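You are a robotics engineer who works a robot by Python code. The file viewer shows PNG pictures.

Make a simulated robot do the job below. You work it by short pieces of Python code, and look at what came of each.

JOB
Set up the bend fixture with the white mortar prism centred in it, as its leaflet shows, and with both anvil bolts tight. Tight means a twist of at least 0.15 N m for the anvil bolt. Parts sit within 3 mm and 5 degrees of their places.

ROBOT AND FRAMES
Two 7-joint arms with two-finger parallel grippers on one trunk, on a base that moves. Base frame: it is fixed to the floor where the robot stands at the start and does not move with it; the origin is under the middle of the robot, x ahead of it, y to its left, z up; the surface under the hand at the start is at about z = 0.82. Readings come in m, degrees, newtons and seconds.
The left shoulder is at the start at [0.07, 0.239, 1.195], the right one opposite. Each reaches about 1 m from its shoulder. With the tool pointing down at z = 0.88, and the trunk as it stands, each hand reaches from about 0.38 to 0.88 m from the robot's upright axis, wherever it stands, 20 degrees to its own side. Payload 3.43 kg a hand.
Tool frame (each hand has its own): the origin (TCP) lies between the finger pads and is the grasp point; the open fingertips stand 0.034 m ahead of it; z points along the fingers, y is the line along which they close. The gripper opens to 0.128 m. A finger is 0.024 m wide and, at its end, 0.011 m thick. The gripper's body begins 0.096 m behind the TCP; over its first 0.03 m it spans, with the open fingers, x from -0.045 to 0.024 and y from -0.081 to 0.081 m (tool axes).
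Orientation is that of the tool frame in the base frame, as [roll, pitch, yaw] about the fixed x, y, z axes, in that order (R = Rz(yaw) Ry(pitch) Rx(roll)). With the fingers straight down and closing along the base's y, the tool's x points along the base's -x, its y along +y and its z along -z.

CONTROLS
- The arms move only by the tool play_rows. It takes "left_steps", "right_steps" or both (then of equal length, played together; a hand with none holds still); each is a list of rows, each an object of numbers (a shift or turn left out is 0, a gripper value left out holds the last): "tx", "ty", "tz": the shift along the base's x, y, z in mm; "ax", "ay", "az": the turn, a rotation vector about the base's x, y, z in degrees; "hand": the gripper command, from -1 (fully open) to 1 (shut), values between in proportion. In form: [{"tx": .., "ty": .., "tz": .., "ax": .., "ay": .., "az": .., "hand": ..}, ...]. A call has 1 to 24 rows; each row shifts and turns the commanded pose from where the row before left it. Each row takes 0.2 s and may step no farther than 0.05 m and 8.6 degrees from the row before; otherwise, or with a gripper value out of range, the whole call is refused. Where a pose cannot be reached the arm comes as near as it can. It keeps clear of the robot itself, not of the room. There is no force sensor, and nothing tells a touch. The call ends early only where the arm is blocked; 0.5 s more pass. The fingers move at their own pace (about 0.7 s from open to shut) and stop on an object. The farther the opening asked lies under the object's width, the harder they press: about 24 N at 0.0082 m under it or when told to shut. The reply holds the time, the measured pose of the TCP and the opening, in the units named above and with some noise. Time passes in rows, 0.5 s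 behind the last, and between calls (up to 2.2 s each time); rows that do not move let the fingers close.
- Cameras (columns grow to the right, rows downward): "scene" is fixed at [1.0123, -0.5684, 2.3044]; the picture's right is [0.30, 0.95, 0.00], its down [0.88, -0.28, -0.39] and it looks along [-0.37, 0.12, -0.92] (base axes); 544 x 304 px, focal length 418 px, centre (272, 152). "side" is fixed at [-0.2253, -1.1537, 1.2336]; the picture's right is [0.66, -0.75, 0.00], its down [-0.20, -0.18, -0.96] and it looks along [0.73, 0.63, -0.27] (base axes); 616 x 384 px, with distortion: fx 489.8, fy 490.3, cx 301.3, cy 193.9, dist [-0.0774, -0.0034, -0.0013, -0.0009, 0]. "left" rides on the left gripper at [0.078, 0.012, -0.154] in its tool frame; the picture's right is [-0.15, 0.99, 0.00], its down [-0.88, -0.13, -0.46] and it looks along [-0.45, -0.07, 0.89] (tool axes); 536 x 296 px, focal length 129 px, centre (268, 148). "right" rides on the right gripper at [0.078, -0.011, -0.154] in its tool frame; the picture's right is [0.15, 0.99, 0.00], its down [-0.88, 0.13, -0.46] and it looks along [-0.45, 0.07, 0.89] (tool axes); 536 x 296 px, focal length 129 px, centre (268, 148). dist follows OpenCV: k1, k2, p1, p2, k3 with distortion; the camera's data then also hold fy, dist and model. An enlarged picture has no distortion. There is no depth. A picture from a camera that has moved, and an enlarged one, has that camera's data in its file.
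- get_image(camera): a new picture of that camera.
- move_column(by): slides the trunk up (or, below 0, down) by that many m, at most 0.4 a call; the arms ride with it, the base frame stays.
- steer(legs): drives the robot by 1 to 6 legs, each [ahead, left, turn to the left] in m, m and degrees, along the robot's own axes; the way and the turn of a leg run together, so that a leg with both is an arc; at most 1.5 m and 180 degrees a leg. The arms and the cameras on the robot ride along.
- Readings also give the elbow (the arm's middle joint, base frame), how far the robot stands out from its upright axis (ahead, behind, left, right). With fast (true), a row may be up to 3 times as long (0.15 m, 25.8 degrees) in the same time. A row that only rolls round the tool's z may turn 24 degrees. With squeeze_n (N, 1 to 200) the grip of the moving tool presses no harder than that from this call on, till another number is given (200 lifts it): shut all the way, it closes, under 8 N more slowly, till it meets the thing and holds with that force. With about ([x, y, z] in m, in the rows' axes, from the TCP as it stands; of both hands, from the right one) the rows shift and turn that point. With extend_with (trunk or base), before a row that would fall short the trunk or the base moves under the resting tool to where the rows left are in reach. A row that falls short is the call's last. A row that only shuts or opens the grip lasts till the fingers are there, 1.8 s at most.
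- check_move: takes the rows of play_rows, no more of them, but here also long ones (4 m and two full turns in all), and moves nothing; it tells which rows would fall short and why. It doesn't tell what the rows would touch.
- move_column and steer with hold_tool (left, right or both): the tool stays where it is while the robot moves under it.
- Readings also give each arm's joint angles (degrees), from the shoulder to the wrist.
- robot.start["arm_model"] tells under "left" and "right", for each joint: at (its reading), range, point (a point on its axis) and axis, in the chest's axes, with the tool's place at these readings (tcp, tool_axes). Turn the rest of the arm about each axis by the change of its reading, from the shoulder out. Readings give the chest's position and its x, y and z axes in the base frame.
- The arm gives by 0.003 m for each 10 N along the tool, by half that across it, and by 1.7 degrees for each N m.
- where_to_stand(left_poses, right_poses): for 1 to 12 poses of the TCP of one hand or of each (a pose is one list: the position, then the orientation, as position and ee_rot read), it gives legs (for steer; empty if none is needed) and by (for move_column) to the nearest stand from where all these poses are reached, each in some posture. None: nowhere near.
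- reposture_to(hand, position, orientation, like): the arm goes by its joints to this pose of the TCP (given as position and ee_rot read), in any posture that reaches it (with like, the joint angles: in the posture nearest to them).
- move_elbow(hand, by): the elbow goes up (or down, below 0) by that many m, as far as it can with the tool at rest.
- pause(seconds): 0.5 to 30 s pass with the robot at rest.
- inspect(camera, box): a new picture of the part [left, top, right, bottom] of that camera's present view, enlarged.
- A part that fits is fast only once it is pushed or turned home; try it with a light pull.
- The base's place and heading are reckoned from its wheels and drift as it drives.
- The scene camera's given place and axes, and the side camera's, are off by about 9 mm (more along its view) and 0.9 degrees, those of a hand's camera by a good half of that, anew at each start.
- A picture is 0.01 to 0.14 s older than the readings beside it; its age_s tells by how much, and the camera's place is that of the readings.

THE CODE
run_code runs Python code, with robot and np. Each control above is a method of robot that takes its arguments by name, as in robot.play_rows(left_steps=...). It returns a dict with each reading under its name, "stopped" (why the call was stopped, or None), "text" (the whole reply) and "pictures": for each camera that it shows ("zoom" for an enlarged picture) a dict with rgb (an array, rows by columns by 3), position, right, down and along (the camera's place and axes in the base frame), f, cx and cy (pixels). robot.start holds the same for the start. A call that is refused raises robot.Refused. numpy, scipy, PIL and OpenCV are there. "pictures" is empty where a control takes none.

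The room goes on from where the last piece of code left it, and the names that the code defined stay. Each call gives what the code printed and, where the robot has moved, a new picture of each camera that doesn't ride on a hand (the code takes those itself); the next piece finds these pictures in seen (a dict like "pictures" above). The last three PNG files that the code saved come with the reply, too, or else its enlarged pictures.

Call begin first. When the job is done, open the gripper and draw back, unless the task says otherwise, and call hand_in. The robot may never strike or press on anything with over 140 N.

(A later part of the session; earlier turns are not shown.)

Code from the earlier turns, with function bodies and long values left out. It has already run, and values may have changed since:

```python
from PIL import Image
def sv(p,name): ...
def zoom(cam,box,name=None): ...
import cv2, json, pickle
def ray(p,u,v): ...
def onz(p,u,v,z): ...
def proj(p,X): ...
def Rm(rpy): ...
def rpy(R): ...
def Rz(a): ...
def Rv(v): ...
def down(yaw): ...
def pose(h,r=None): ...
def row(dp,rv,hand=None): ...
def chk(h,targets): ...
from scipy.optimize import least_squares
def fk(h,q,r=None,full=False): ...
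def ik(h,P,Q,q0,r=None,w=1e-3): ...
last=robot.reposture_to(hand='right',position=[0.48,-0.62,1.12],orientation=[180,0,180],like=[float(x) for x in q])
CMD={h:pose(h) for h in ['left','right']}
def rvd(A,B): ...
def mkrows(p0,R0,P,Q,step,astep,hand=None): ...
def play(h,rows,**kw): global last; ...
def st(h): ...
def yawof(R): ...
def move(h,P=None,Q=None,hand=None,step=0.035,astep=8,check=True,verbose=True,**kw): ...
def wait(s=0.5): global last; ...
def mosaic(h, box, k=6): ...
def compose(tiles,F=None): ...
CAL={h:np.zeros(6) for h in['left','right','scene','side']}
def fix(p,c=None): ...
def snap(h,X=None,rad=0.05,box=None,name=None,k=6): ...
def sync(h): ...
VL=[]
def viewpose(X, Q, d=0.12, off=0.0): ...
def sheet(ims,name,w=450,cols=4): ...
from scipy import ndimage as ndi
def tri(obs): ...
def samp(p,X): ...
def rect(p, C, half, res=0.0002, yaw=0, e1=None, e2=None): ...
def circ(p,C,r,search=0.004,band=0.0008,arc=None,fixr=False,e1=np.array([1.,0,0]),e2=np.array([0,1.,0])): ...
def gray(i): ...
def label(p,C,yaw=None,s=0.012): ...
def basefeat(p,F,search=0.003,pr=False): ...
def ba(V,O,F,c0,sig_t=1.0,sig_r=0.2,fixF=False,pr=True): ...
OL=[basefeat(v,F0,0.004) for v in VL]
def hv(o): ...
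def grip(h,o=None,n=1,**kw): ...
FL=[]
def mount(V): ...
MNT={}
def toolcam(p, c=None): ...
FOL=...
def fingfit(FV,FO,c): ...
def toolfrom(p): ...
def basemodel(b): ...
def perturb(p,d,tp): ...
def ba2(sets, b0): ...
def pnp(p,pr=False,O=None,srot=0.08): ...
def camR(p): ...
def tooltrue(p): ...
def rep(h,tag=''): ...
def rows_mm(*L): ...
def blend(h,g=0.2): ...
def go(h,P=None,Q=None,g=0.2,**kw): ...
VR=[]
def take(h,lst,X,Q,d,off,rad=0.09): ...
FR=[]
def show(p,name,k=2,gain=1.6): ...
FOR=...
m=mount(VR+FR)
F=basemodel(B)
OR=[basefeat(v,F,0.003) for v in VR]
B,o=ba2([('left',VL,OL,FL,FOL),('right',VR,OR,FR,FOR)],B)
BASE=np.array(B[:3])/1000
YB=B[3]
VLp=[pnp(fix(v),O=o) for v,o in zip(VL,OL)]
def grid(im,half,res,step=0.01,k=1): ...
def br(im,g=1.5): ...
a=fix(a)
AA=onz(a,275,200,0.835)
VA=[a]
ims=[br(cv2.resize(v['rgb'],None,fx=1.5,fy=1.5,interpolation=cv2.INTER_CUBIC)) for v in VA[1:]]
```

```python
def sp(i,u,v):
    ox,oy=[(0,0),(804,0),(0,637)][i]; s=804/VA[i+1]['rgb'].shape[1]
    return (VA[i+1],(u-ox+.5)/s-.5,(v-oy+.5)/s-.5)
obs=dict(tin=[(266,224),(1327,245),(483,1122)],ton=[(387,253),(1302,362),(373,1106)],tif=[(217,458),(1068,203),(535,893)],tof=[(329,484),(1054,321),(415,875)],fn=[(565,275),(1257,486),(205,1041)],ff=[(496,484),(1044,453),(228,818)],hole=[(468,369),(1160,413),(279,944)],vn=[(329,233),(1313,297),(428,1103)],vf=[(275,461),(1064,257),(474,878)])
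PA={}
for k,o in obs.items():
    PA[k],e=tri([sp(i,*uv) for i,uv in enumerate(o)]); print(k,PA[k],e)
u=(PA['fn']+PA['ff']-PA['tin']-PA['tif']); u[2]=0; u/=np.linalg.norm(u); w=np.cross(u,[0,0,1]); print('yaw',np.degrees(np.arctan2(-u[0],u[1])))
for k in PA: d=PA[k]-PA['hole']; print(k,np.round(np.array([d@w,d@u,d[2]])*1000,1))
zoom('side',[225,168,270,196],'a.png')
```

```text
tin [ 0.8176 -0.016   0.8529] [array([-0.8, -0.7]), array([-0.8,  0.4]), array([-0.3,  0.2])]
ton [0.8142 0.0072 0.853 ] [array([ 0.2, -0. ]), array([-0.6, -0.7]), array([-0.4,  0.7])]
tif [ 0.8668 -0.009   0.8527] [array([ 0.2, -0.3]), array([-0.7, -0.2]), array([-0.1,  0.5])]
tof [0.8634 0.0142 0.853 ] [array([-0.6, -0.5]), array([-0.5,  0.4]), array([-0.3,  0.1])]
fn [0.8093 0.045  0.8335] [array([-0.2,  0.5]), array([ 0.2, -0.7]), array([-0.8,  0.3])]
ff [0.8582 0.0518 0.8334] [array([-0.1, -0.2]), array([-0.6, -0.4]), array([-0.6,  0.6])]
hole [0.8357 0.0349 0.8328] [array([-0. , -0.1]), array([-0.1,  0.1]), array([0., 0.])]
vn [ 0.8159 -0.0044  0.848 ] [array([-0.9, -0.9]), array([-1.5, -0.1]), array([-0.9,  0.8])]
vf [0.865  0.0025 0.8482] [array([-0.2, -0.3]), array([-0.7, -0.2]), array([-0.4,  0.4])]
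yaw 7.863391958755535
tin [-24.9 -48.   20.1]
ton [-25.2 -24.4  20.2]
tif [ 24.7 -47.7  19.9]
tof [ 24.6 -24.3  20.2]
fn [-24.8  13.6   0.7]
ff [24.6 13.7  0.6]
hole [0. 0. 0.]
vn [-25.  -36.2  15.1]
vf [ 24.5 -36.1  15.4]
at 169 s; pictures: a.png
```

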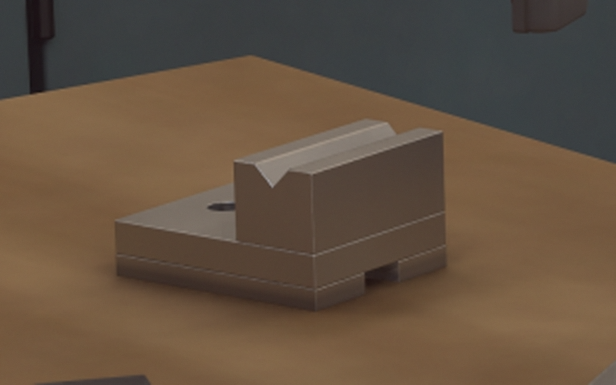

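```python
def seg(a,b,n=12): 
    a=np.array(a,float)/1000;b=np.array(b,float)/1000; t=np.linspace(.08,.92,n)[:,None]; d=(b-a)/np.linalg.norm(b-a)
    return a+(b-a)*t,np.tile(d,(n,1))
def ring(c,r,n=24,a0=0,a1=360,ax=2):
    th=np.radians(np.linspace(a0,a1,n,endpoint=(a1-a0)<360)); i,j=[(1,2),(2,0),(0,1)][ax]
    U=np.zeros((n,3));T=np.zeros((n,3));U[:,i]=np.cos(th);U[:,j]=np.sin(th);T[:,i]=-np.sin(th);T[:,j]=np.cos(th)
    return (np.array(c,float)+r*U)/1000,T
def model(*E): return np.vstack([e[0] for e in E]),np.vstack([e[1] for e in E])
def edgefit(ps,M,P,R,st=(3,3,3),sr=(3,3,3),bands=(10,5,3),pr=True):
    ps=ps if isinstance(ps,list) else [ps]; P0=np.array(P,float);R0=R; x=np.zeros(6)
    def T(x): return P0+x[:3]/1000,Rv(x[3:])@R0
    for band in bands:
        P,R=T(x); data=[]
        for p in ps:
            Mp=M(p,P,R) if callable(M) else M
            X=P+Mp[0]@R.T; uv=proj(p,X); tv=proj(p,X+Mp[1]@R.T*1e-4)-uv; tv/=np.linalg.norm(tv,axis=1)[:,None]; nv=np.stack([-tv[:,1],tv[:,0]],1)
            s=np.arange(-band-1,band+1.01,.25); im=p['rgb'].astype(np.float32)
            I=0
            for o in(-2,-1,0,1,2):
                q=uv[:,None]+s[None,:,None]*nv[:,None]+o*tv[:,None]
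                I=I+np.stack([ndi.map_coordinates(im[...,c],[q[...,1],q[...,0]],order=1,cval=np.nan) for c in range(3)],-1)/5
            ok=~np.isnan(I).any((1,2)); D=np.linalg.norm(ndi.gaussian_filter1d(np.nan_to_num(I),3,axis=1,order=1,mode='nearest'),axis=-1)*4
            k=(D*np.exp(-.5*(s/band/1.2)**2)).argmax(1); g=D[np.arange(len(k)),k]; ok&=(k>0)&(k<len(s)-1)&(g>1.5)
            data.append((p,Mp[0][ok],(uv+s[k][:,None]*nv)[ok],nv[ok]))
        def f(x):
            P,R=T(x)
            return np.r_[np.concatenate([((proj(p,P+m@R.T)-t)*n).sum(1)/0.7 for p,m,t,n in data]),x[:3]/np.array(st),x[3:]/np.array(sr)]
        r=least_squares(f,x,loss='cauchy',f_scale=max(1,band/3)) ; x=r.x
        pr_=lambda z:z
        # priors must not be robustified: refit with weights
        w=1/np.sqrt(1+(r.fun/max(1,band/3))**2); w[-6:]=1
        r=least_squares(lambda x:f(x)*w,x); x=r.x
    res=f(x)[:-6]*0.7
    if pr: print('fit',np.round(x,2),'n',len(res),'inl %.2f'%np.mean(np.abs(res)<1),'sd',np.round(np.sqrt(np.diag(np.linalg.inv(r.jac.T@r.jac))),2))
    return T(x)
def overlay(p,items,name=None,k=2,gain=1.5,crop=None):
    im=cv2.resize(br(p['rgb'],gain),None,fx=k,fy=k,interpolation=cv2.INTER_CUBIC); al=[]
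    for i,(M,P,R) in enumerate(items):
        Mp=M(p,P,R) if callable(M) else M
        uv=(proj(p,P+Mp[0]@R.T)+.5)*k-.5; al.append(uv)
        for u,v in uv:
            if abs(u)<1e4 and abs(v)<1e4: cv2.circle(im,(int(round(u*16)),int(round(v*16))),20,[(0,255,0),(255,0,0),(0,255,255),(255,0,255)][i%4],-1,cv2.LINE_AA,4)
    if crop and al:
        al=np.vstack(al); x0,y0=np.maximum(al.min(0)-crop,0).astype(int); x1,y1=(al.max(0)+crop).astype(int); im=im[y0:y1,x0:x1]
    if name: Image.fromarray(im).save(name)
    return im
# anvil frame: origin at hole on the underside, +y to the foot's end
ANV=model(seg([-25,-48,34],[25,-48,34]),seg([-25,-24,34],[25,-24,34]),seg([-25,14,14],[25,14,14]),seg([-25,-8,14],[-25,14,14],6),seg([25,-8,14],[25,14,14],6),seg([-25,-48,34],[-25,-42,34],3),seg([25,-48,34],[25,-42,34],3),seg([-25,-30,34],[-25,-24,34],3),seg([25,-30,34],[25,-24,34],3),ring([0,0,14],4.5))
PAn=np.array([0.8356,0.0350,0.8192]);RAn=Rz(7.9)
for v in VA[1:]: edgefit(v,ANV,PAn,RAn,sr=(.05,.05,2))
PAn,RAn=edgefit(VA[1:],ANV,PAn,RAn,sr=(.05,.05,2)); print(PAn,rpy(RAn))
G=PAn+RAn@[0,-.028,0]; yA=rpy(RAn)[2]
go('left',[G[0],G[1],0.90],down(yA+90),hand=hv(0.075)); wait(0.5)
p=snap('left',PAn+[0,-.017,.02],0.05)
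P1,R1=edgefit(p,ANV,PAn,RAn,sr=(.05,.05,2)); overlay(p,[(ANV,P1,R1)],'a.png')
tp,tR=tooltrue(p); print('anvil grasp pt in tool',tR.T@(P1+R1@[0,-.028,0]-tp)*1000, yawof(tR)-rpy(R1)[2])
```

```text
fit [ 0.35 -0.26 -0.71  0.02 -0.   -0.32] n 84 inl 0.88 sd [0.1  0.06 0.28 0.05 0.05 0.1 ]
fit [ 0.11 -0.12 -0.32  0.04 -0.01 -0.16] n 84 inl 1.00 sd [0.06 0.11 0.29 0.05 0.05 0.1 ]
fit [-0.06 -0.26 -0.98  0.01 -0.   -0.01] n 84 inl 1.00 sd [0.1  0.04 0.26 0.05 0.05 0.1 ]
fit [ 0.16 -0.2  -0.32  0.05 -0.02 -0.13] n 252 inl 0.95 sd [0.03 0.03 0.07 0.04 0.05 0.06]
[0.8358 0.0348 0.8189] [ 0.0467 -0.0284  7.772 ]
left pos [0.8384 0.0049 0.9013] yaw 97.7 tilt [-0.06 -0.31] err mm [-1.1 -2.2  1.3] deg [-0.31  0.06 -0.07] open 0.0747 q [ 85  18 -87  38 -94  87 -62]
fit [ 0.22  0.52  0.61  0.08  0.01 -0.07] n 84 inl 0.94 sd [0.05 0.13 0.27 0.05 0.05 0.1 ]
anvil grasp pt in tool [-0.9491 -0.9494 80.8525] 90.11556552976096
at 173 s; pictures: scene, side, a.png
```

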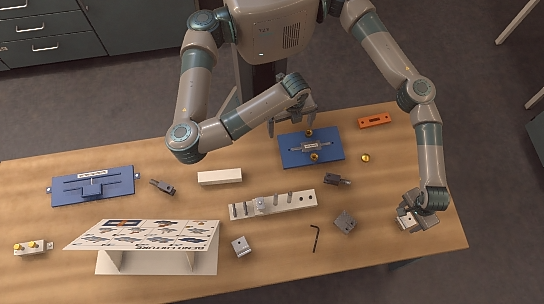

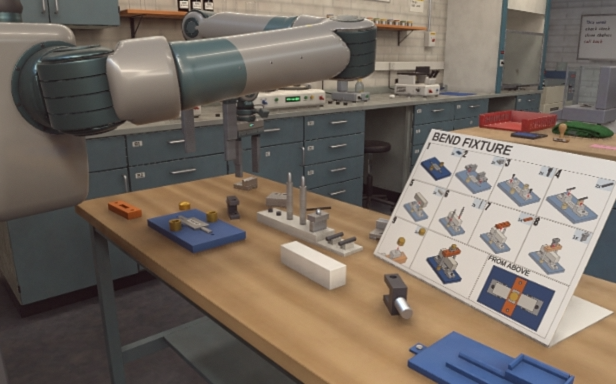

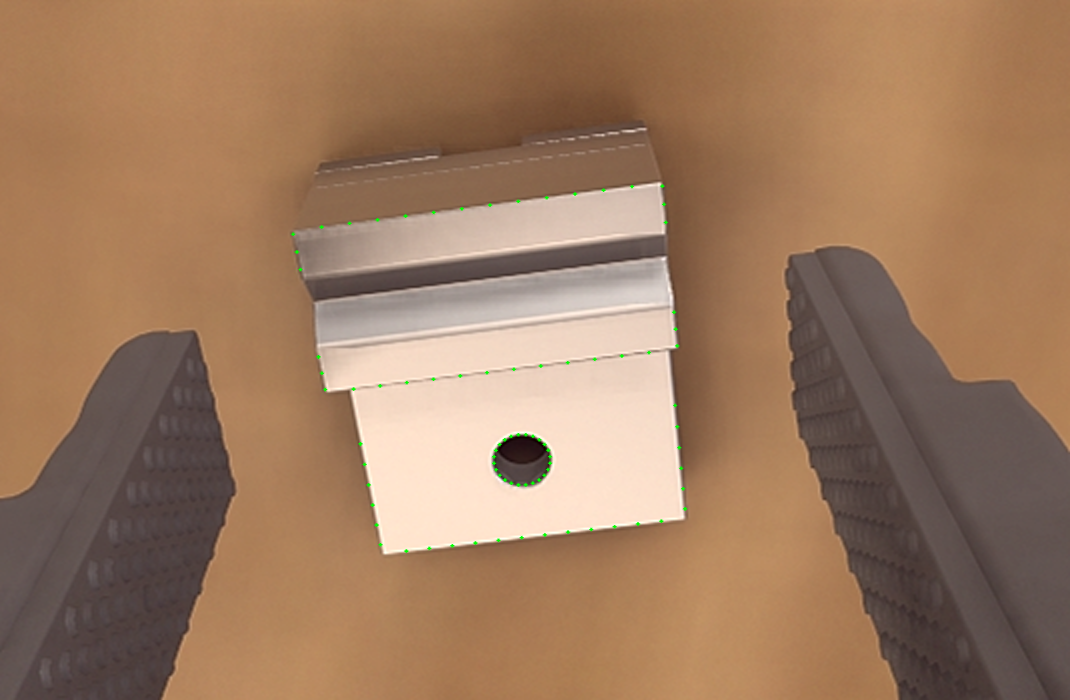

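```python
def rel(h,dp,rv=None,step=0.01,**kw):
    p,R=CMD[h]; move(h,p+np.array(dp),None if rv is None else Rv(rv)@R,step=step,**kw)
tgt=P1+R1@[0,-.026,0.0405]
rel('left',tgt-tp)
play('left',[dict(hand=hv(0.056))]); grip('left',None,2,squeeze_n=200)
rel('left',[0,0,0.03],step=0.006); wait(0.5)
p=snap('left',CMD['left'][0]+[0,0.01,-0.02],0.045)
tp,tR=tooltrue(p)
P1,R1=edgefit(p,ANV,tp+R1@[0,.026,-.0405],R1,sr=(1,1,2)); overlay(p,[(ANV,P1,R1)],'a.png')
HP,HR=tR.T@(P1-tp),tR.T@R1; print(HP*1000,rpy(R1))
```

```text
left pos [0.8384 0.0075 0.8588] yaw 97.8 tilt [-0.07 -0.21] err mm [-1.4 -1.8 -1.1] deg [-0.15  0.06  0.04] open 0.0747 q [ 82  16 -87  35 -95  84 -63]
left opening 0.0498
left pos [0.8383 0.009  0.8899] yaw 97.9 tilt [-0.17 -0.23] err mm [-1.5 -0.3 -0. ] deg [-0.16  0.16  0.14] open 0.0498 q [ 84  17 -87  38 -94  86 -62]
fit [-0.16  0.98  0.19  0.44  0.13  0.05] n 84 inl 0.92 sd [0.08 0.17 0.23 0.11 0.19 0.09]
[-27.1304  -0.2083  40.2183] [0.5816 0.0349 7.7559]
at 178 s; pictures: scene, side, a.png
```

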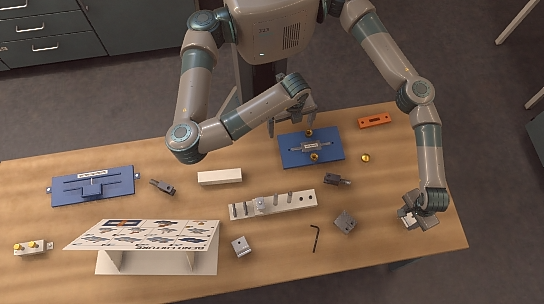

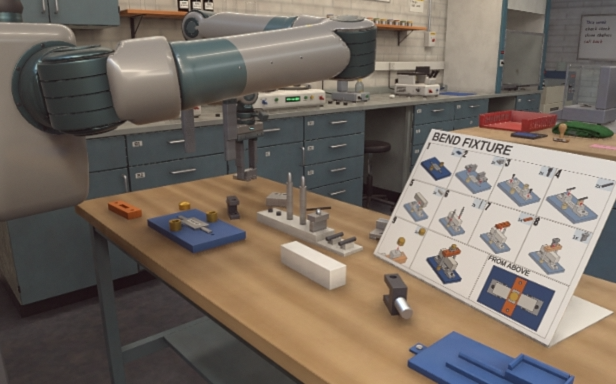

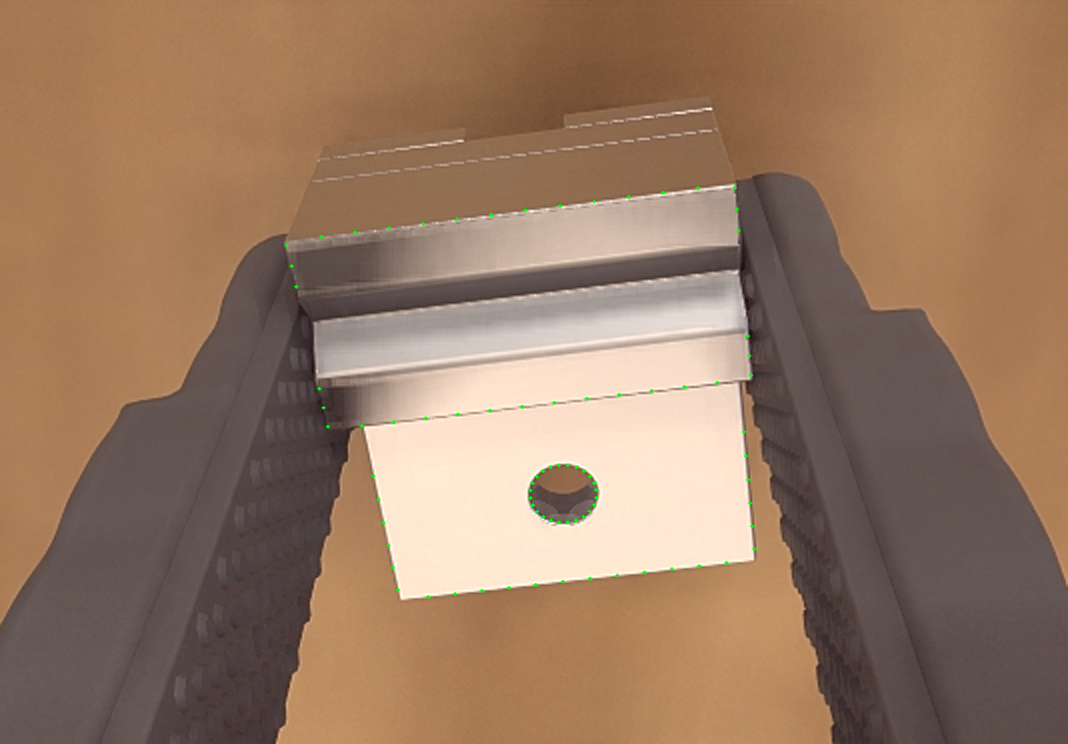

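```python
go('right',[0.46,-0.50,1.06],down(0))
RB=Rz(YB)
def B2W(w,u,z): return BASE+Rz(B[3])@np.array([w,u,z])/1000
def W2B(X): return Rz(B[3]).T@(np.array(X)-BASE)*1000
def toolfor(P,R): 
    Q=R@HR.T; return P-Q@HP,Q
rel('left',[0,0,0.05],step=0.02)
P,Q=toolfor(B2W(0,87.5,60),RB); go('left',P,Q,step=0.025,g=0.1)
P,Q=toolfor(B2W(0,87.5,14),RB); go('left',P,Q,step=0.012,g=0.1); wait(0.5)
def held(h,M,X,rad=0.085,sr=(.5,.5,1),st_=(1.5,1.5,1.5),name='a.png',upd=True,crop=None):
    global HP,HR
    p=pnp(snap(h,X,rad),True); tp,tR=tooltrue(p)
    P,R=edgefit(p,M,tp+tR@HP,tR@HR,st=st_,sr=sr,bands=(6,4,2.5))
    if upd: HP,HR=tR.T@(P-tp),tR.T@R
    print('part in base',np.round(W2B(P),2),'rot',np.round(rvd(R,Rz(B[3])),2),'in tool',np.round(tR.T@(P-tp)*1000,1),'true-cmd',np.round((tp-CMD[h][0])*1000,1))
    if name: overlay(p,[(M,P,R)],name,k=1.5,crop=crop)
    return p,P,R
p,P1,R1=held('left',ANV,B2W(0,10,10),0.09)
```

```text
right pos [ 0.463  -0.4995  1.0607] yaw 0.1 tilt [-0.1 -0.1] err mm [3.  0.5 0.7] deg [-0.1  0.1  0.1] open 0.1279 q [  95   55  -76  132  104 -101   78]
left pos [0.8388 0.0074 0.9399] yaw 97.9 tilt [-0.18 -0.13] err mm [-1.  -1.9 -0. ] deg [-0.06  0.17  0.14] open 0.0498 q [ 88  18 -86  40 -93  90 -61]
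left pos [ 0.4685 -0.1487  0.9418] yaw 81.7 tilt [-0.07 -0.49] err mm [ 0.   0.2 -0.4] deg [ 0.12 -0.23  0.04] open 0.0 q [ 84  31 -86 128 -94  93  -1]
left pos [ 0.4689 -0.1482  0.8972] yaw 81.6 tilt [-0.29 -0.56] err mm [0.4 0.7 1. ] deg [ 0.05 -0.01 -0.07] open 0.0 q [  80   31  -89  128 -100   91   -2]
pnp ['lab', 'h1', 'b1', 'b2'] [-0.58 -0.75  0.45  0.   -0.    0.03] res 0.1
fit [-1.82  0.52 -0.37  0.39 -0.2  -4.09] n 14 inl 0.64 sd [0.21 0.57 0.89 0.37 0.43 0.39]
part in base [-2.03 88.92 14.54] rot [ 0.44 -0.3  -4.1 ] in tool [-27.4   1.7  40.6] true-cmd [-0.1  1.1  0.8]
at 188 s; pictures: scene, side, a.png
```

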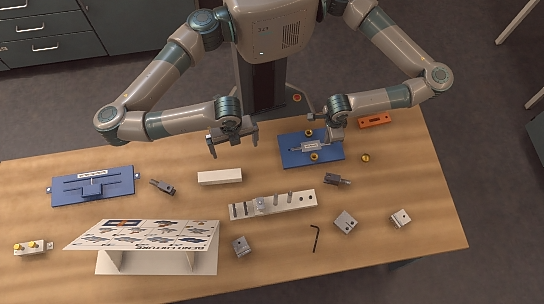

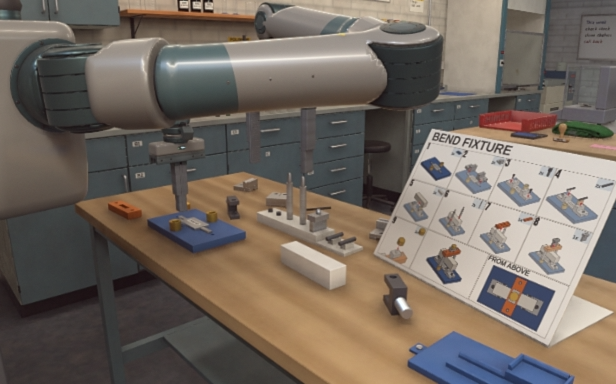

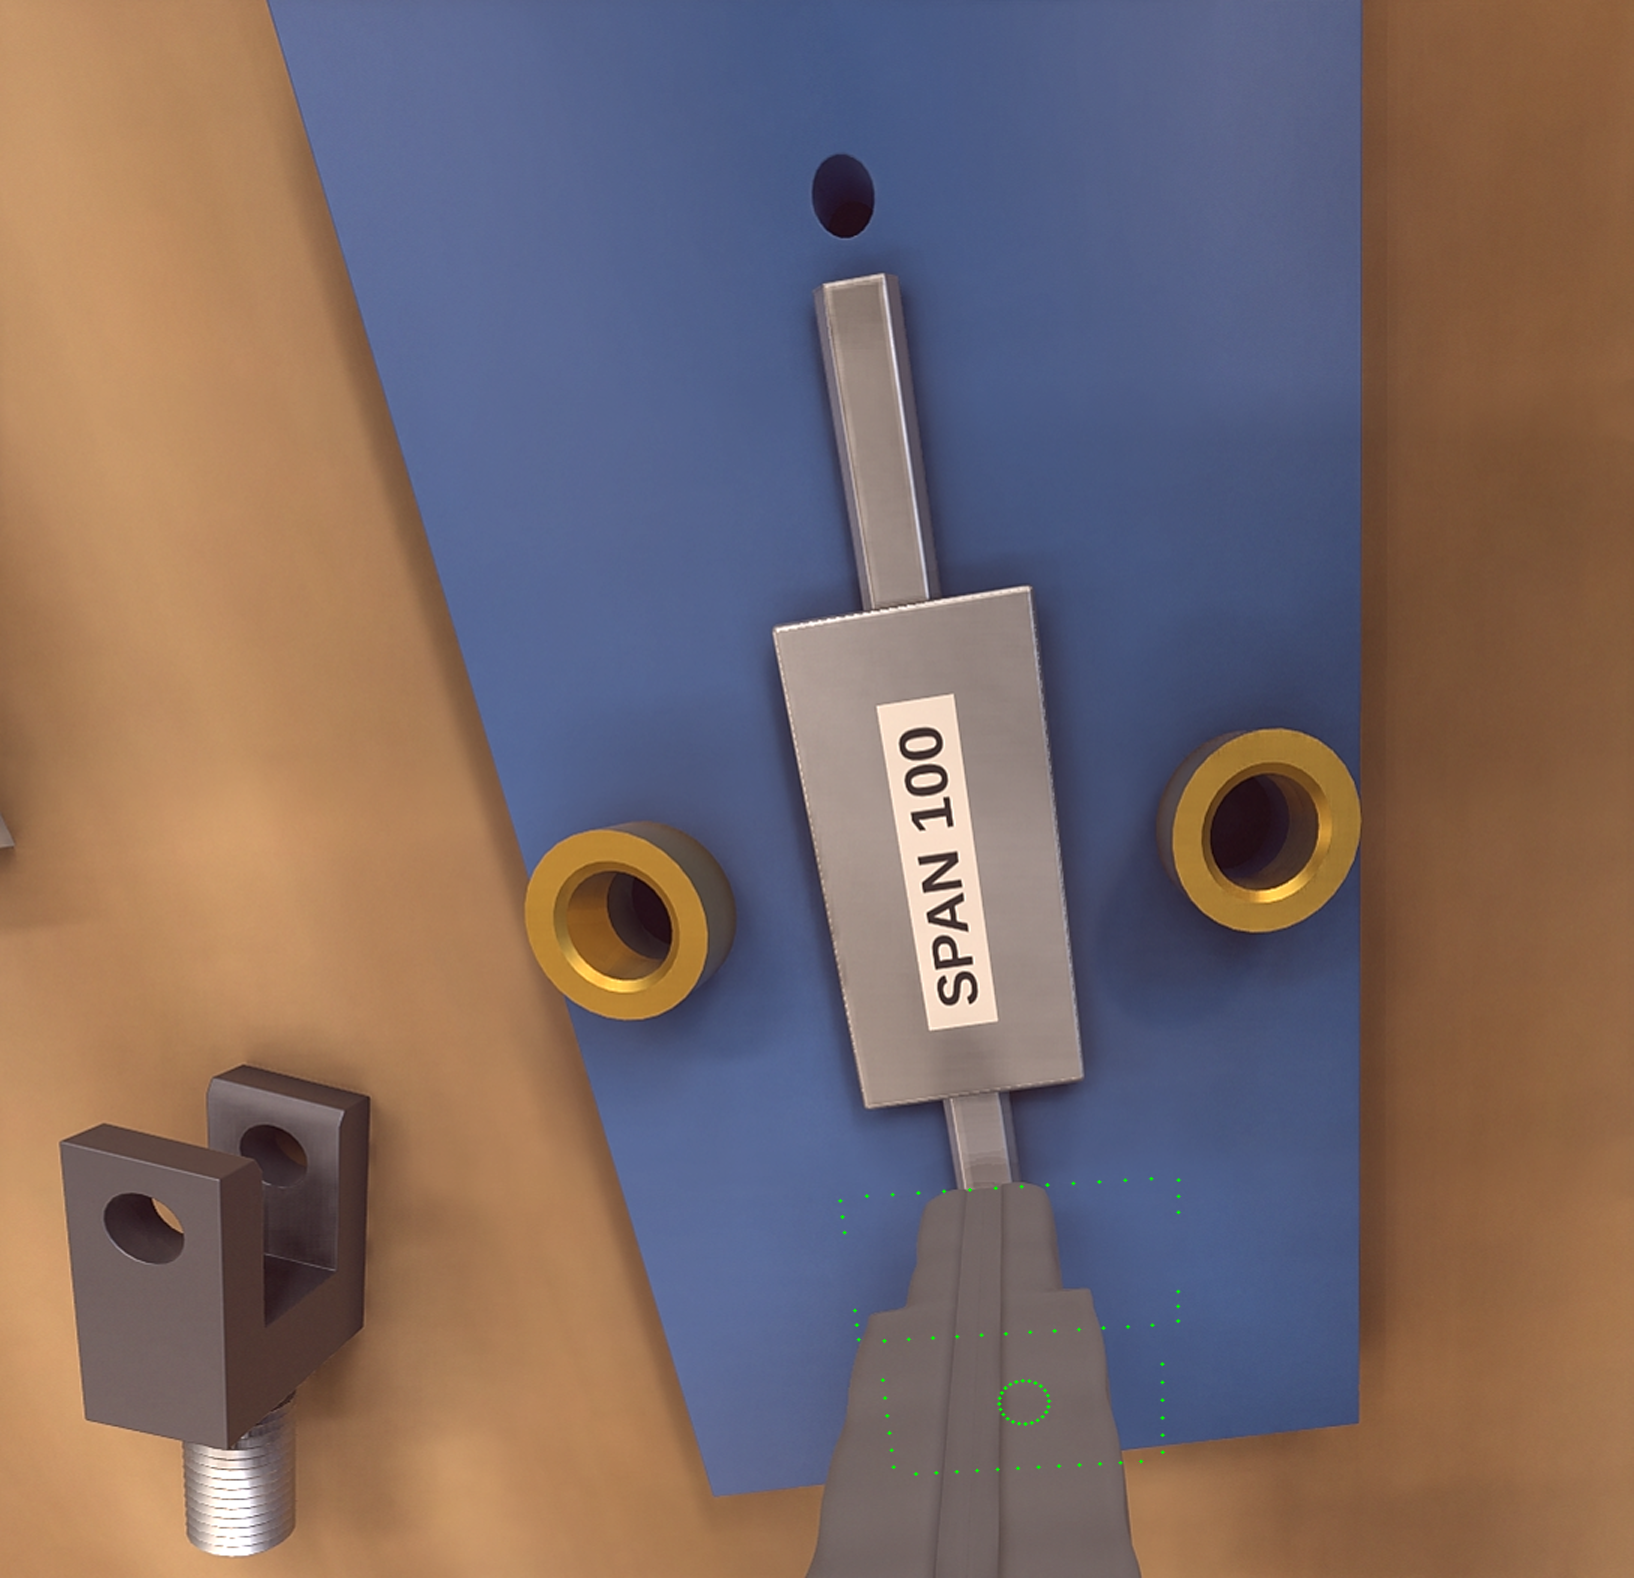

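```python
rel('left',[0,0,0.06],step=0.02,hand=-1)
zoom('scene',[370,195,440,240],'b.png'); zoom('side',[222,168,270,198],'c.png')
go('left',[0.81,0.0,0.93],down(95),step=0.03); wait(0.5)
p=snap('left',[0.825,0.0,0.835],0.06); show(p,'a.png',1.5)
```

```text
left pos [ 0.4706 -0.148   0.9583] yaw 81.7 tilt [-0.07 -0.49] err mm [2.1 0.8 2. ] deg [ 0.12 -0.22  0.04] open 0.128 q [ 85  31 -85 128 -92  94  -2]
left pos [0.81   0.0007 0.9273] yaw 95.2 tilt [ 0.01 -0.1 ] err mm [-0.   0.7 -2.7] deg [-0.1  -0.01  0.2 ] open 0.128 q [ 86  23 -86  53 -95  90 -55]
at 193 s; pictures: scene, side, b.png, c.png, a.png
```

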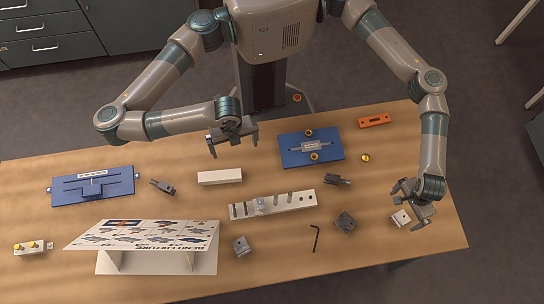

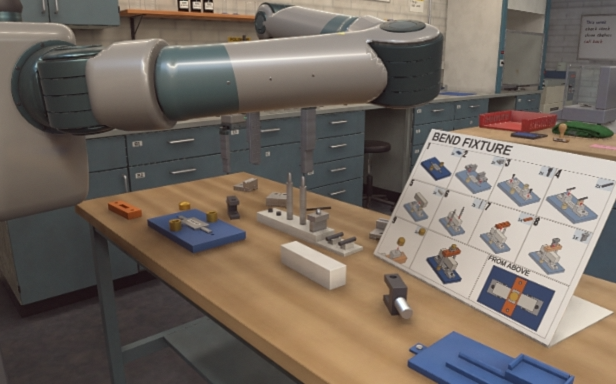

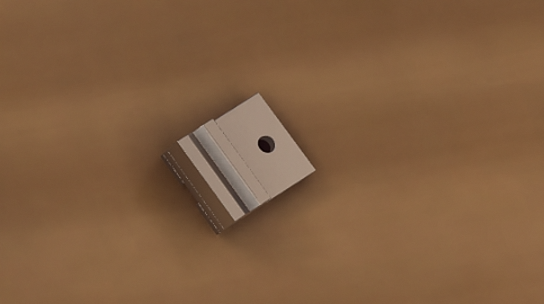

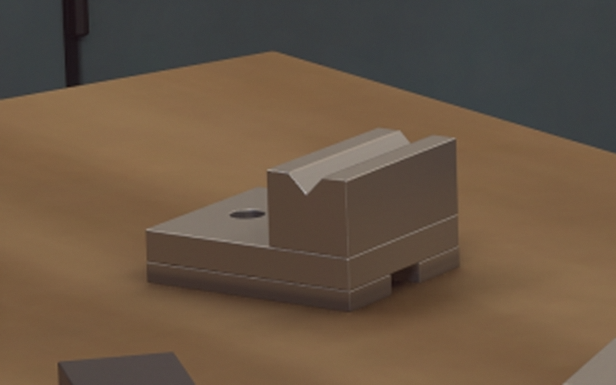

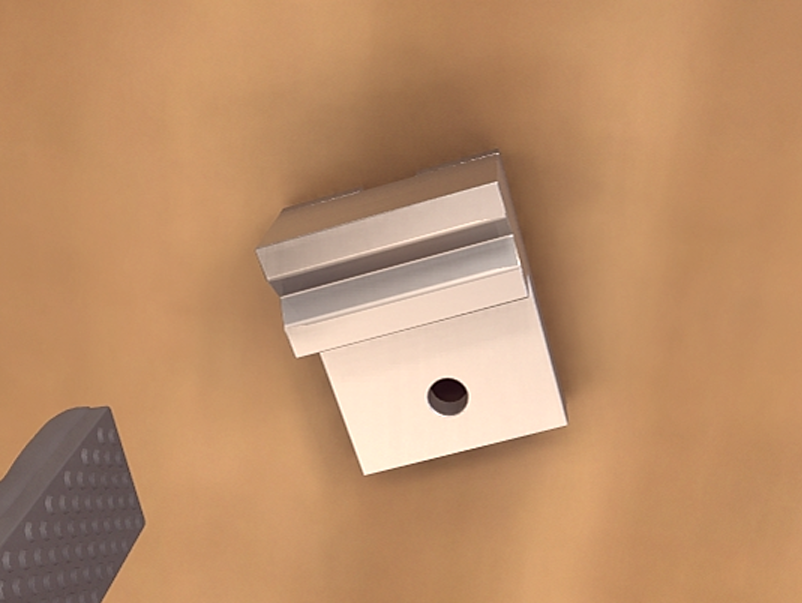

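```python
ZT=0.8192
def anv_init(p,uh,uf1,uf2,s=1.5):
    H=onz(p,uh[0]/s,uh[1]/s,ZT+.014); a=onz(p,uf1[0]/s,uf1[1]/s,ZT+.014); b=onz(p,uf2[0]/s,uf2[1]/s,ZT+.014)
    w=(b-a)/np.linalg.norm(b-a); u=np.array([-w[1],w[0],0]); u*=np.sign(u@((a+b)/2-H))
    return H-[0,0,.014],Rz(np.degrees(np.arctan2(-u[0],u[1])))
P1,R1=anv_init(p,(447,397),(363,475),(567,425)); P1,R1=edgefit(p,ANV,P1,R1,sr=(.05,.05,2)); print(P1,rpy(R1))
G=P1+R1@[0,-.024,0]; yA=rpy(R1)[2]
go('left',[G[0],G[1],0.895],down(yA+90),hand=hv(0.075)); wait(0.5)
p=snap('left',P1+[0,-.017,.02],0.05); P1,R1=edgefit(p,ANV,P1,R1,sr=(.05,.05,2)); tp,tR=tooltrue(p)
rel('left',P1+R1@[0,-.024,0.038]-tp)
play('left',[dict(hand=hv(0.056))]); grip('left',None,3)
HR=tR.T@R1; HP=-HR@np.array([0,-.024,.038])
def inhand(h,M,tag='',name=None,rad=0.045,sr=(2,2,2),bands=(10,5,3)):
    global HP,HR
    p=snap(h,CMD[h][0]+CMD[h][1]@(HP+HR@M[0].mean(0)),rad); q=toolcam(p)
    HP,HR=edgefit(q,M,HP,HR,sr=sr,pr=False,bands=bands)
    print(tag,'t',last['t'],'in tool',np.round(HP*1000,2),'tilt',np.round(np.degrees(HR[:2,2]),2),'open',last[h+'_opening'])
    if name: overlay(q,[(M,HP,HR)],name)
    return p
inhand('left',ANV,'gripped')
rel('left',[0,0,0.008],step=0.002); inhand('left',ANV,'lift 8')
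wait(5); inhand('left',ANV,'5 s')
rel('left',[-0.02,0,0.0],step=0.005); inhand('left',ANV,'slow 20',name='a.png')
```

```text
fit [-0.13 -0.5   0.51  0.05  0.01  0.19] n 84 inl 0.88 sd [0.06 0.12 0.32 0.05 0.05 0.1 ]
[0.8211 0.0186 0.8197] [ 0.0512 -0.0058 12.7876]
left pos [ 0.8276 -0.0058  0.8937] yaw 102.8 tilt [-0.1  -0.02] err mm [ 1.2 -1.  -1.3] deg [-0.02  0.1   0.01] open 0.0746 q [ 84  19 -86  44 -96  87 -52]
fit [-0.78  0.78 -0.45  0.08  0.01 -0.09] n 84 inl 0.98 sd [0.05 0.12 0.25 0.05 0.05 0.09]
left pos [ 0.8266 -0.0059  0.8567] yaw 102.8 tilt [-0.2  -0.04] err mm [ 1.6 -2.  -1.3] deg [-0.04  0.18  0.01] open 0.0746 q [ 81  18 -86  42 -96  84 -53]
left opening 0.0498
gripped t 197.8 in tool [-24.31  -0.26  37.17] tilt [0.49 0.32] open 0.0498
left pos [ 0.8261 -0.0047  0.8661] yaw 102.9 tilt [-0.31  0.03] err mm [ 1.1 -0.8  0.1] deg [0.04 0.3  0.11] open 0.0498 q [ 82  19 -86  43 -96  85 -53]
lift 8 t 199.2 in tool [-24.31  -0.24  37.16] tilt [0.5  0.27] open 0.0498
5 s t 204.2 in tool [-24.29  -0.26  37.2 ] tilt [0.48 0.3 ] open 0.0498
left pos [ 0.8056 -0.0038  0.8665] yaw 102.9 tilt [-0.31  0.03] err mm [0.6 0.1 0.5] deg [0.04 0.3  0.11] open 0.0498 q [ 82  23 -87  53 -96  85 -47]
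slow 20 t 205.5 in tool [-24.24  -0.27  37.1 ] tilt [0.49 0.27] open 0.0498
at 206 s; pictures: scene, side, a.png
```

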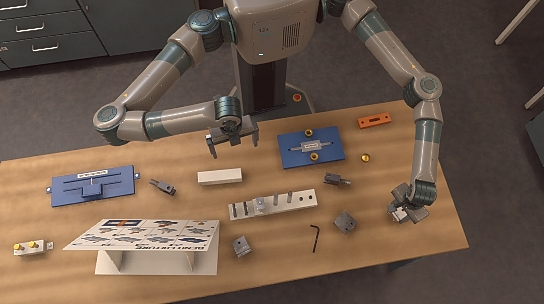

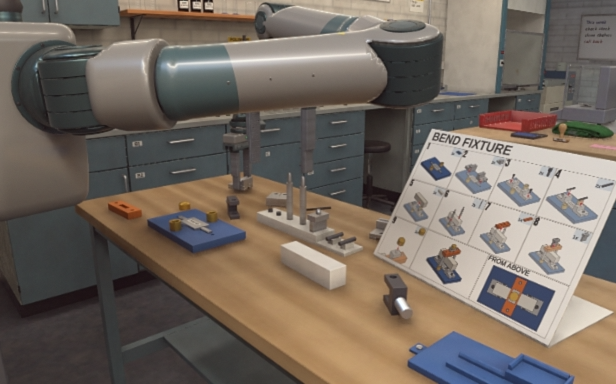

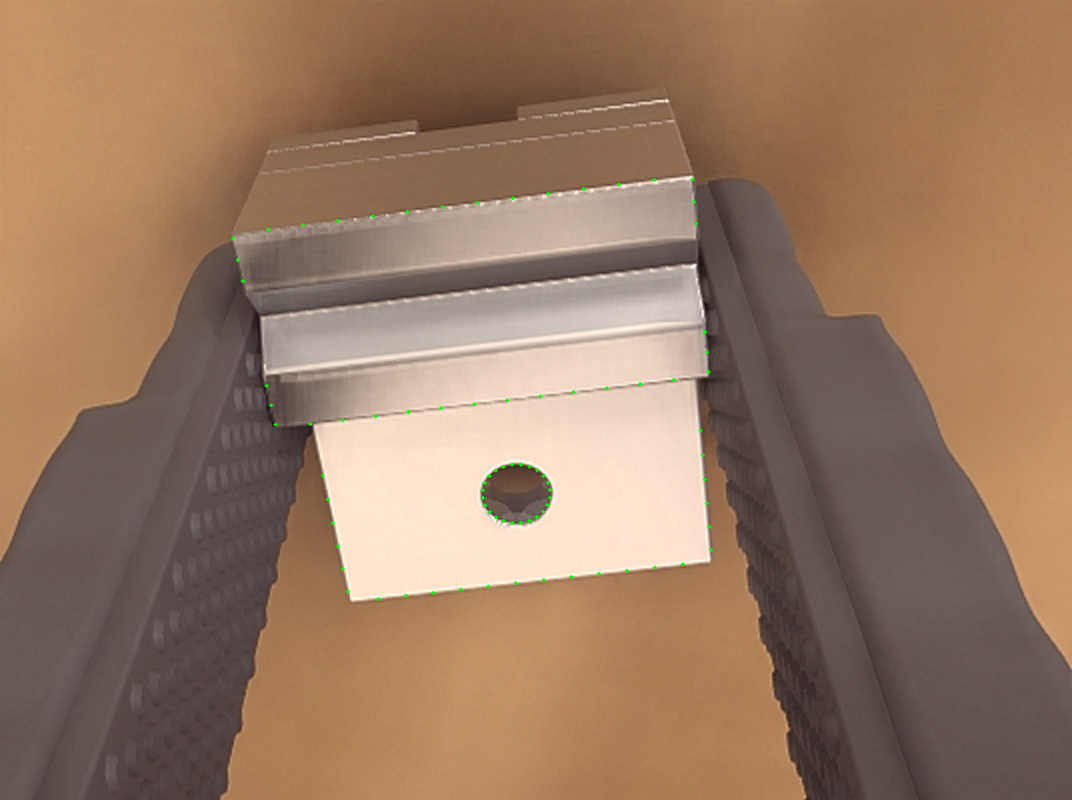

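```python
rel('left',[-0.05,0,0.0],step=0.012); inhand('left',ANV,'12/row')
rel('left',[-0.075,-0.01,0.0],rv=[0,0,-10],step=0.026); inhand('left',ANV,'25/row',name='a.png')
```

```text
left pos [ 0.7556 -0.0032  0.8668] yaw 103.0 tilt [-0.22  0.05] err mm [0.6 0.7 0.8] deg [0.06 0.2  0.21] open 0.0498 q [ 81  30 -87  70 -97  86 -37]
12/row t 207.0 in tool [-24.31  -0.26  37.24] tilt [0.5  0.31] open 0.0498
left pos [ 0.6786 -0.0131  0.8676] yaw 92.8 tilt [-0.09 -0.2 ] err mm [-1.4  0.8  1.6] deg [-0.2   0.07  0.01] open 0.0498 q [ 80  38 -88  90 -98  86 -35]
25/row t 208.2 in tool [-24.32  -0.28  37.23] tilt [0.56 0.21] open 0.0498
at 208 s; pictures: scene, side, a.png
```

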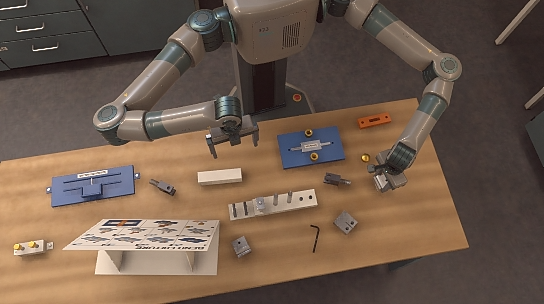

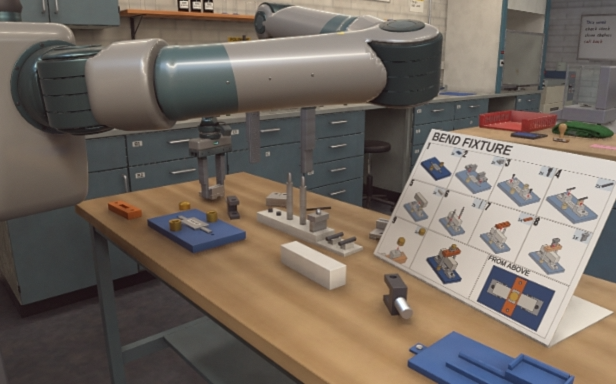

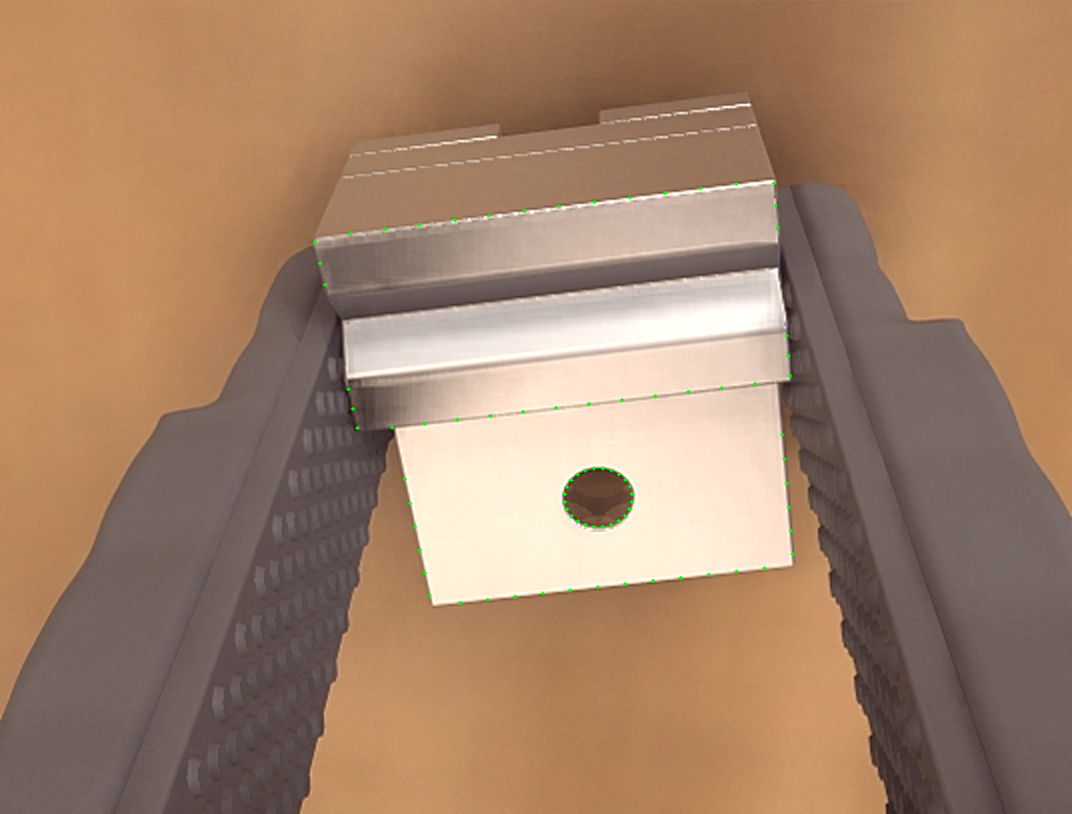

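```python
HELD={'left':None,'right':None}
_play=play
def play(h,rows,**kw):
    for i in range(0,len(rows),24):
        _play(h,rows[i:i+24],**kw)
        if HELD[h] is not None and abs(last[h+'_opening']-HELD[h])>0.003: raise RuntimeError('grip changed: %s'%last[h+'_opening'])
    return last
HELD['left']=0.0498
P,Q=toolfor(B2W(0,87.5,13),RB)
go('left',[0.62,0.03,0.868],Q,step=0.015,g=0.1)
go('left',[0.50,0.03,P[2]],Q,step=0.015,g=0.1); inhand('left',ANV)
go('left',[0.485,-0.07,P[2]],Q,step=0.015,g=0.1)
go('left',P,Q,step=0.012,g=0.1); wait(0.5)
p,P1,R1=held('left',ANV,B2W(0,10,10),0.09)
```

```text
left pos [0.6195 0.0295 0.8712] yaw 82.0 tilt [-0.15 -0.38] err mm [-0.5 -0.5  3.2] deg [ 0.14 -0.13  0.26] open 0.0498 q [ 79  48 -88 103 -98  86 -42]
left pos [0.5    0.0297 0.8917] yaw 82.0 tilt [-0.15 -0.38] err mm [-0.  -0.3 -0.4] deg [ 0.14 -0.13  0.26] open 0.0498 q [ 79  56 -88 126 -99  88 -28]
 t 212.9 in tool [-24.34  -0.32  37.32] tilt [0.56 0.29] open 0.0498
left pos [ 0.4848 -0.0704  0.8916] yaw 82.0 tilt [-0.15 -0.38] err mm [-0.2 -0.4 -0.5] deg [ 0.14 -0.13  0.26] open 0.0498 q [ 80  43 -89 128 -99  90 -13]
left pos [ 0.469  -0.1491  0.893 ] yaw 82.0 tilt [-0.15 -0.38] err mm [ 0.2 -2.9  0.9] deg [ 0.14 -0.13  0.26] open 0.0498 q [  79   31  -88  128 -100   92   -2]
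pnp ['lab', 'h1', 'b1', 'b2'] [-0.07 -0.96  0.24  0.   -0.   -0.01] res 0.2
fit [-0.03  0.01  0.    0.06  0.11 -0.07] n 84 inl 1.00 sd [0.07 0.14 0.2  0.1  0.16 0.08]
part in base [ 0.48 86.37 13.2 ] rot [ 0.09 -0.13  0.15] in tool [-24.3  -0.3  37.3] true-cmd [ 0.2 -1.   0.2]
at 218 s; pictures: scene, side, a.png
```

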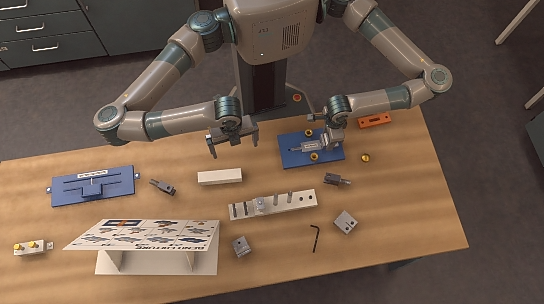

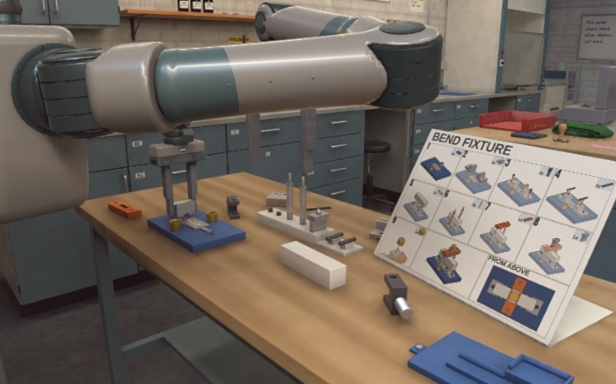

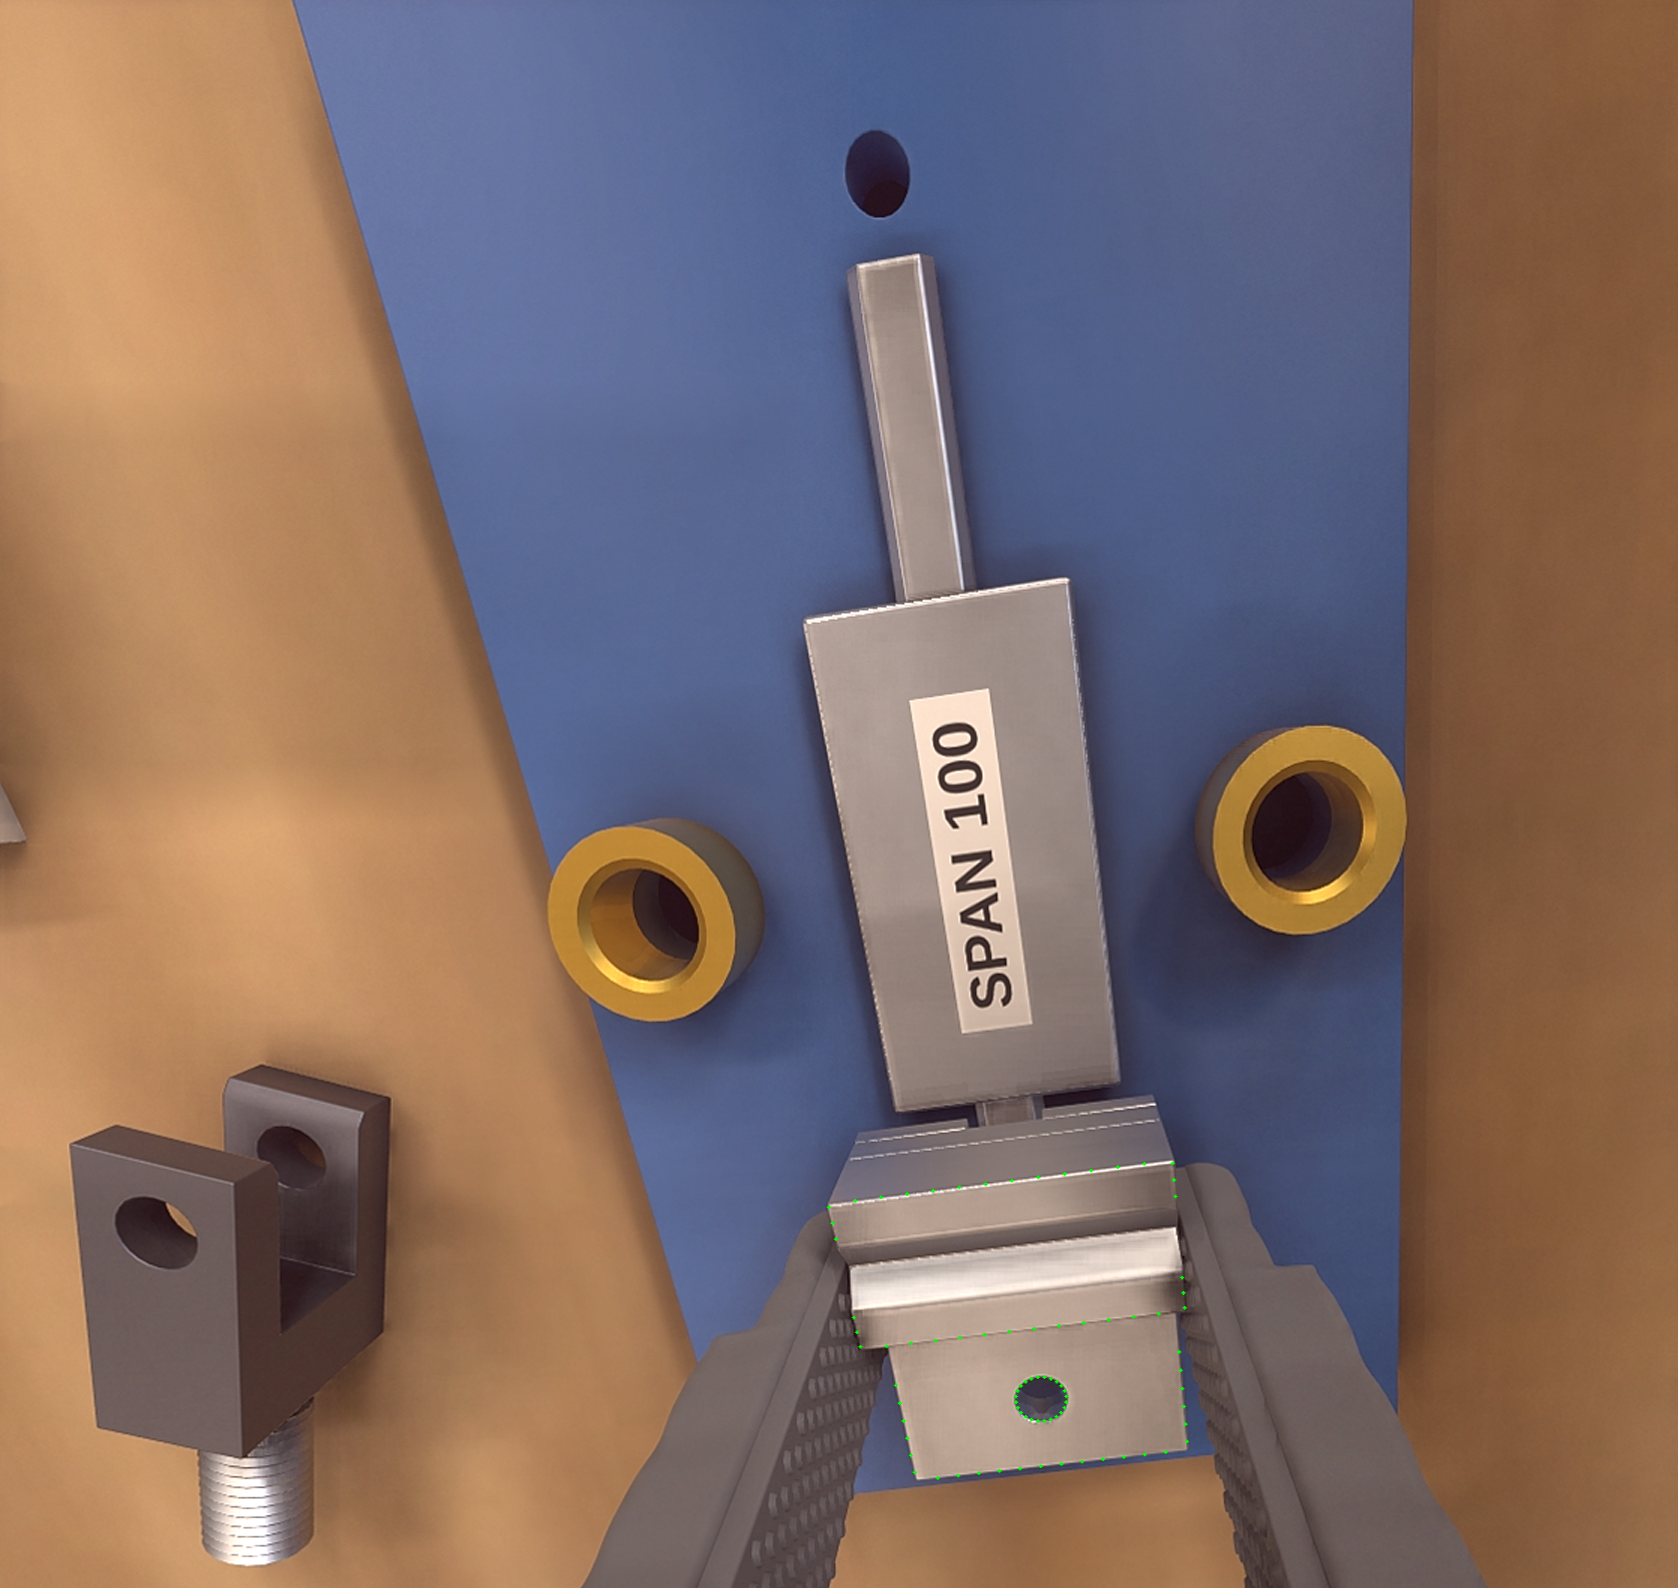

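```python
def toward(h,Pnow,tb,step=0.002,Rnow=None,Rt=None,**kw):
    d=B2W(*tb)-Pnow
    rv=None
    if Rt is not None:
        rv=rvd(Rt,Rnow); arm=Pnow-CMD[h][0]; d=d-(Rv(rv)@arm-arm)
    rel(h,d,rv,step=step,verbose=False,check=False,**kw); wait(0.5)
toward('left',P1,(0,88,8)); p,P1,R1=held('left',ANV,B2W(0,10,10),0.09,name=None)
toward('left',P1,(0,87.6,1.5)); p,P1,R1=held('left',ANV,B2W(0,10,10),0.09,crop=120)
```

```text
pnp ['lab', 'h1', 'b1', 'b2'] [-0.3   0.21  0.48  0.02 -0.    0.  ] res 0.2
fit [-0.03 -0.08  0.15 -0.06  0.01 -0.01] n 84 inl 1.00 sd [0.07 0.14 0.2  0.1  0.16 0.08]
part in base [ 0.47 89.75  8.45] rot [ 0.01 -0.08  0.16] in tool [-24.3  -0.3  37.2] true-cmd [1.  0.8 0.5]
pnp ['lab', 'h1', 'b1', 'b2'] [-0.9  -0.68 -0.01  0.01  0.    0.01] res 0.1
fit [-0.01 -0.05  0.06 -0.02 -0.02  0.01] n 84 inl 1.00 sd [0.07 0.14 0.2  0.1  0.16 0.08]
part in base [-0.13 86.53  0.64] rot [ 0.02 -0.3   0.1 ] in tool [-24.2  -0.3  37.1] true-cmd [ 0.6 -0.2 -0.5]
at 221 s; pictures: scene, side, a.png
```

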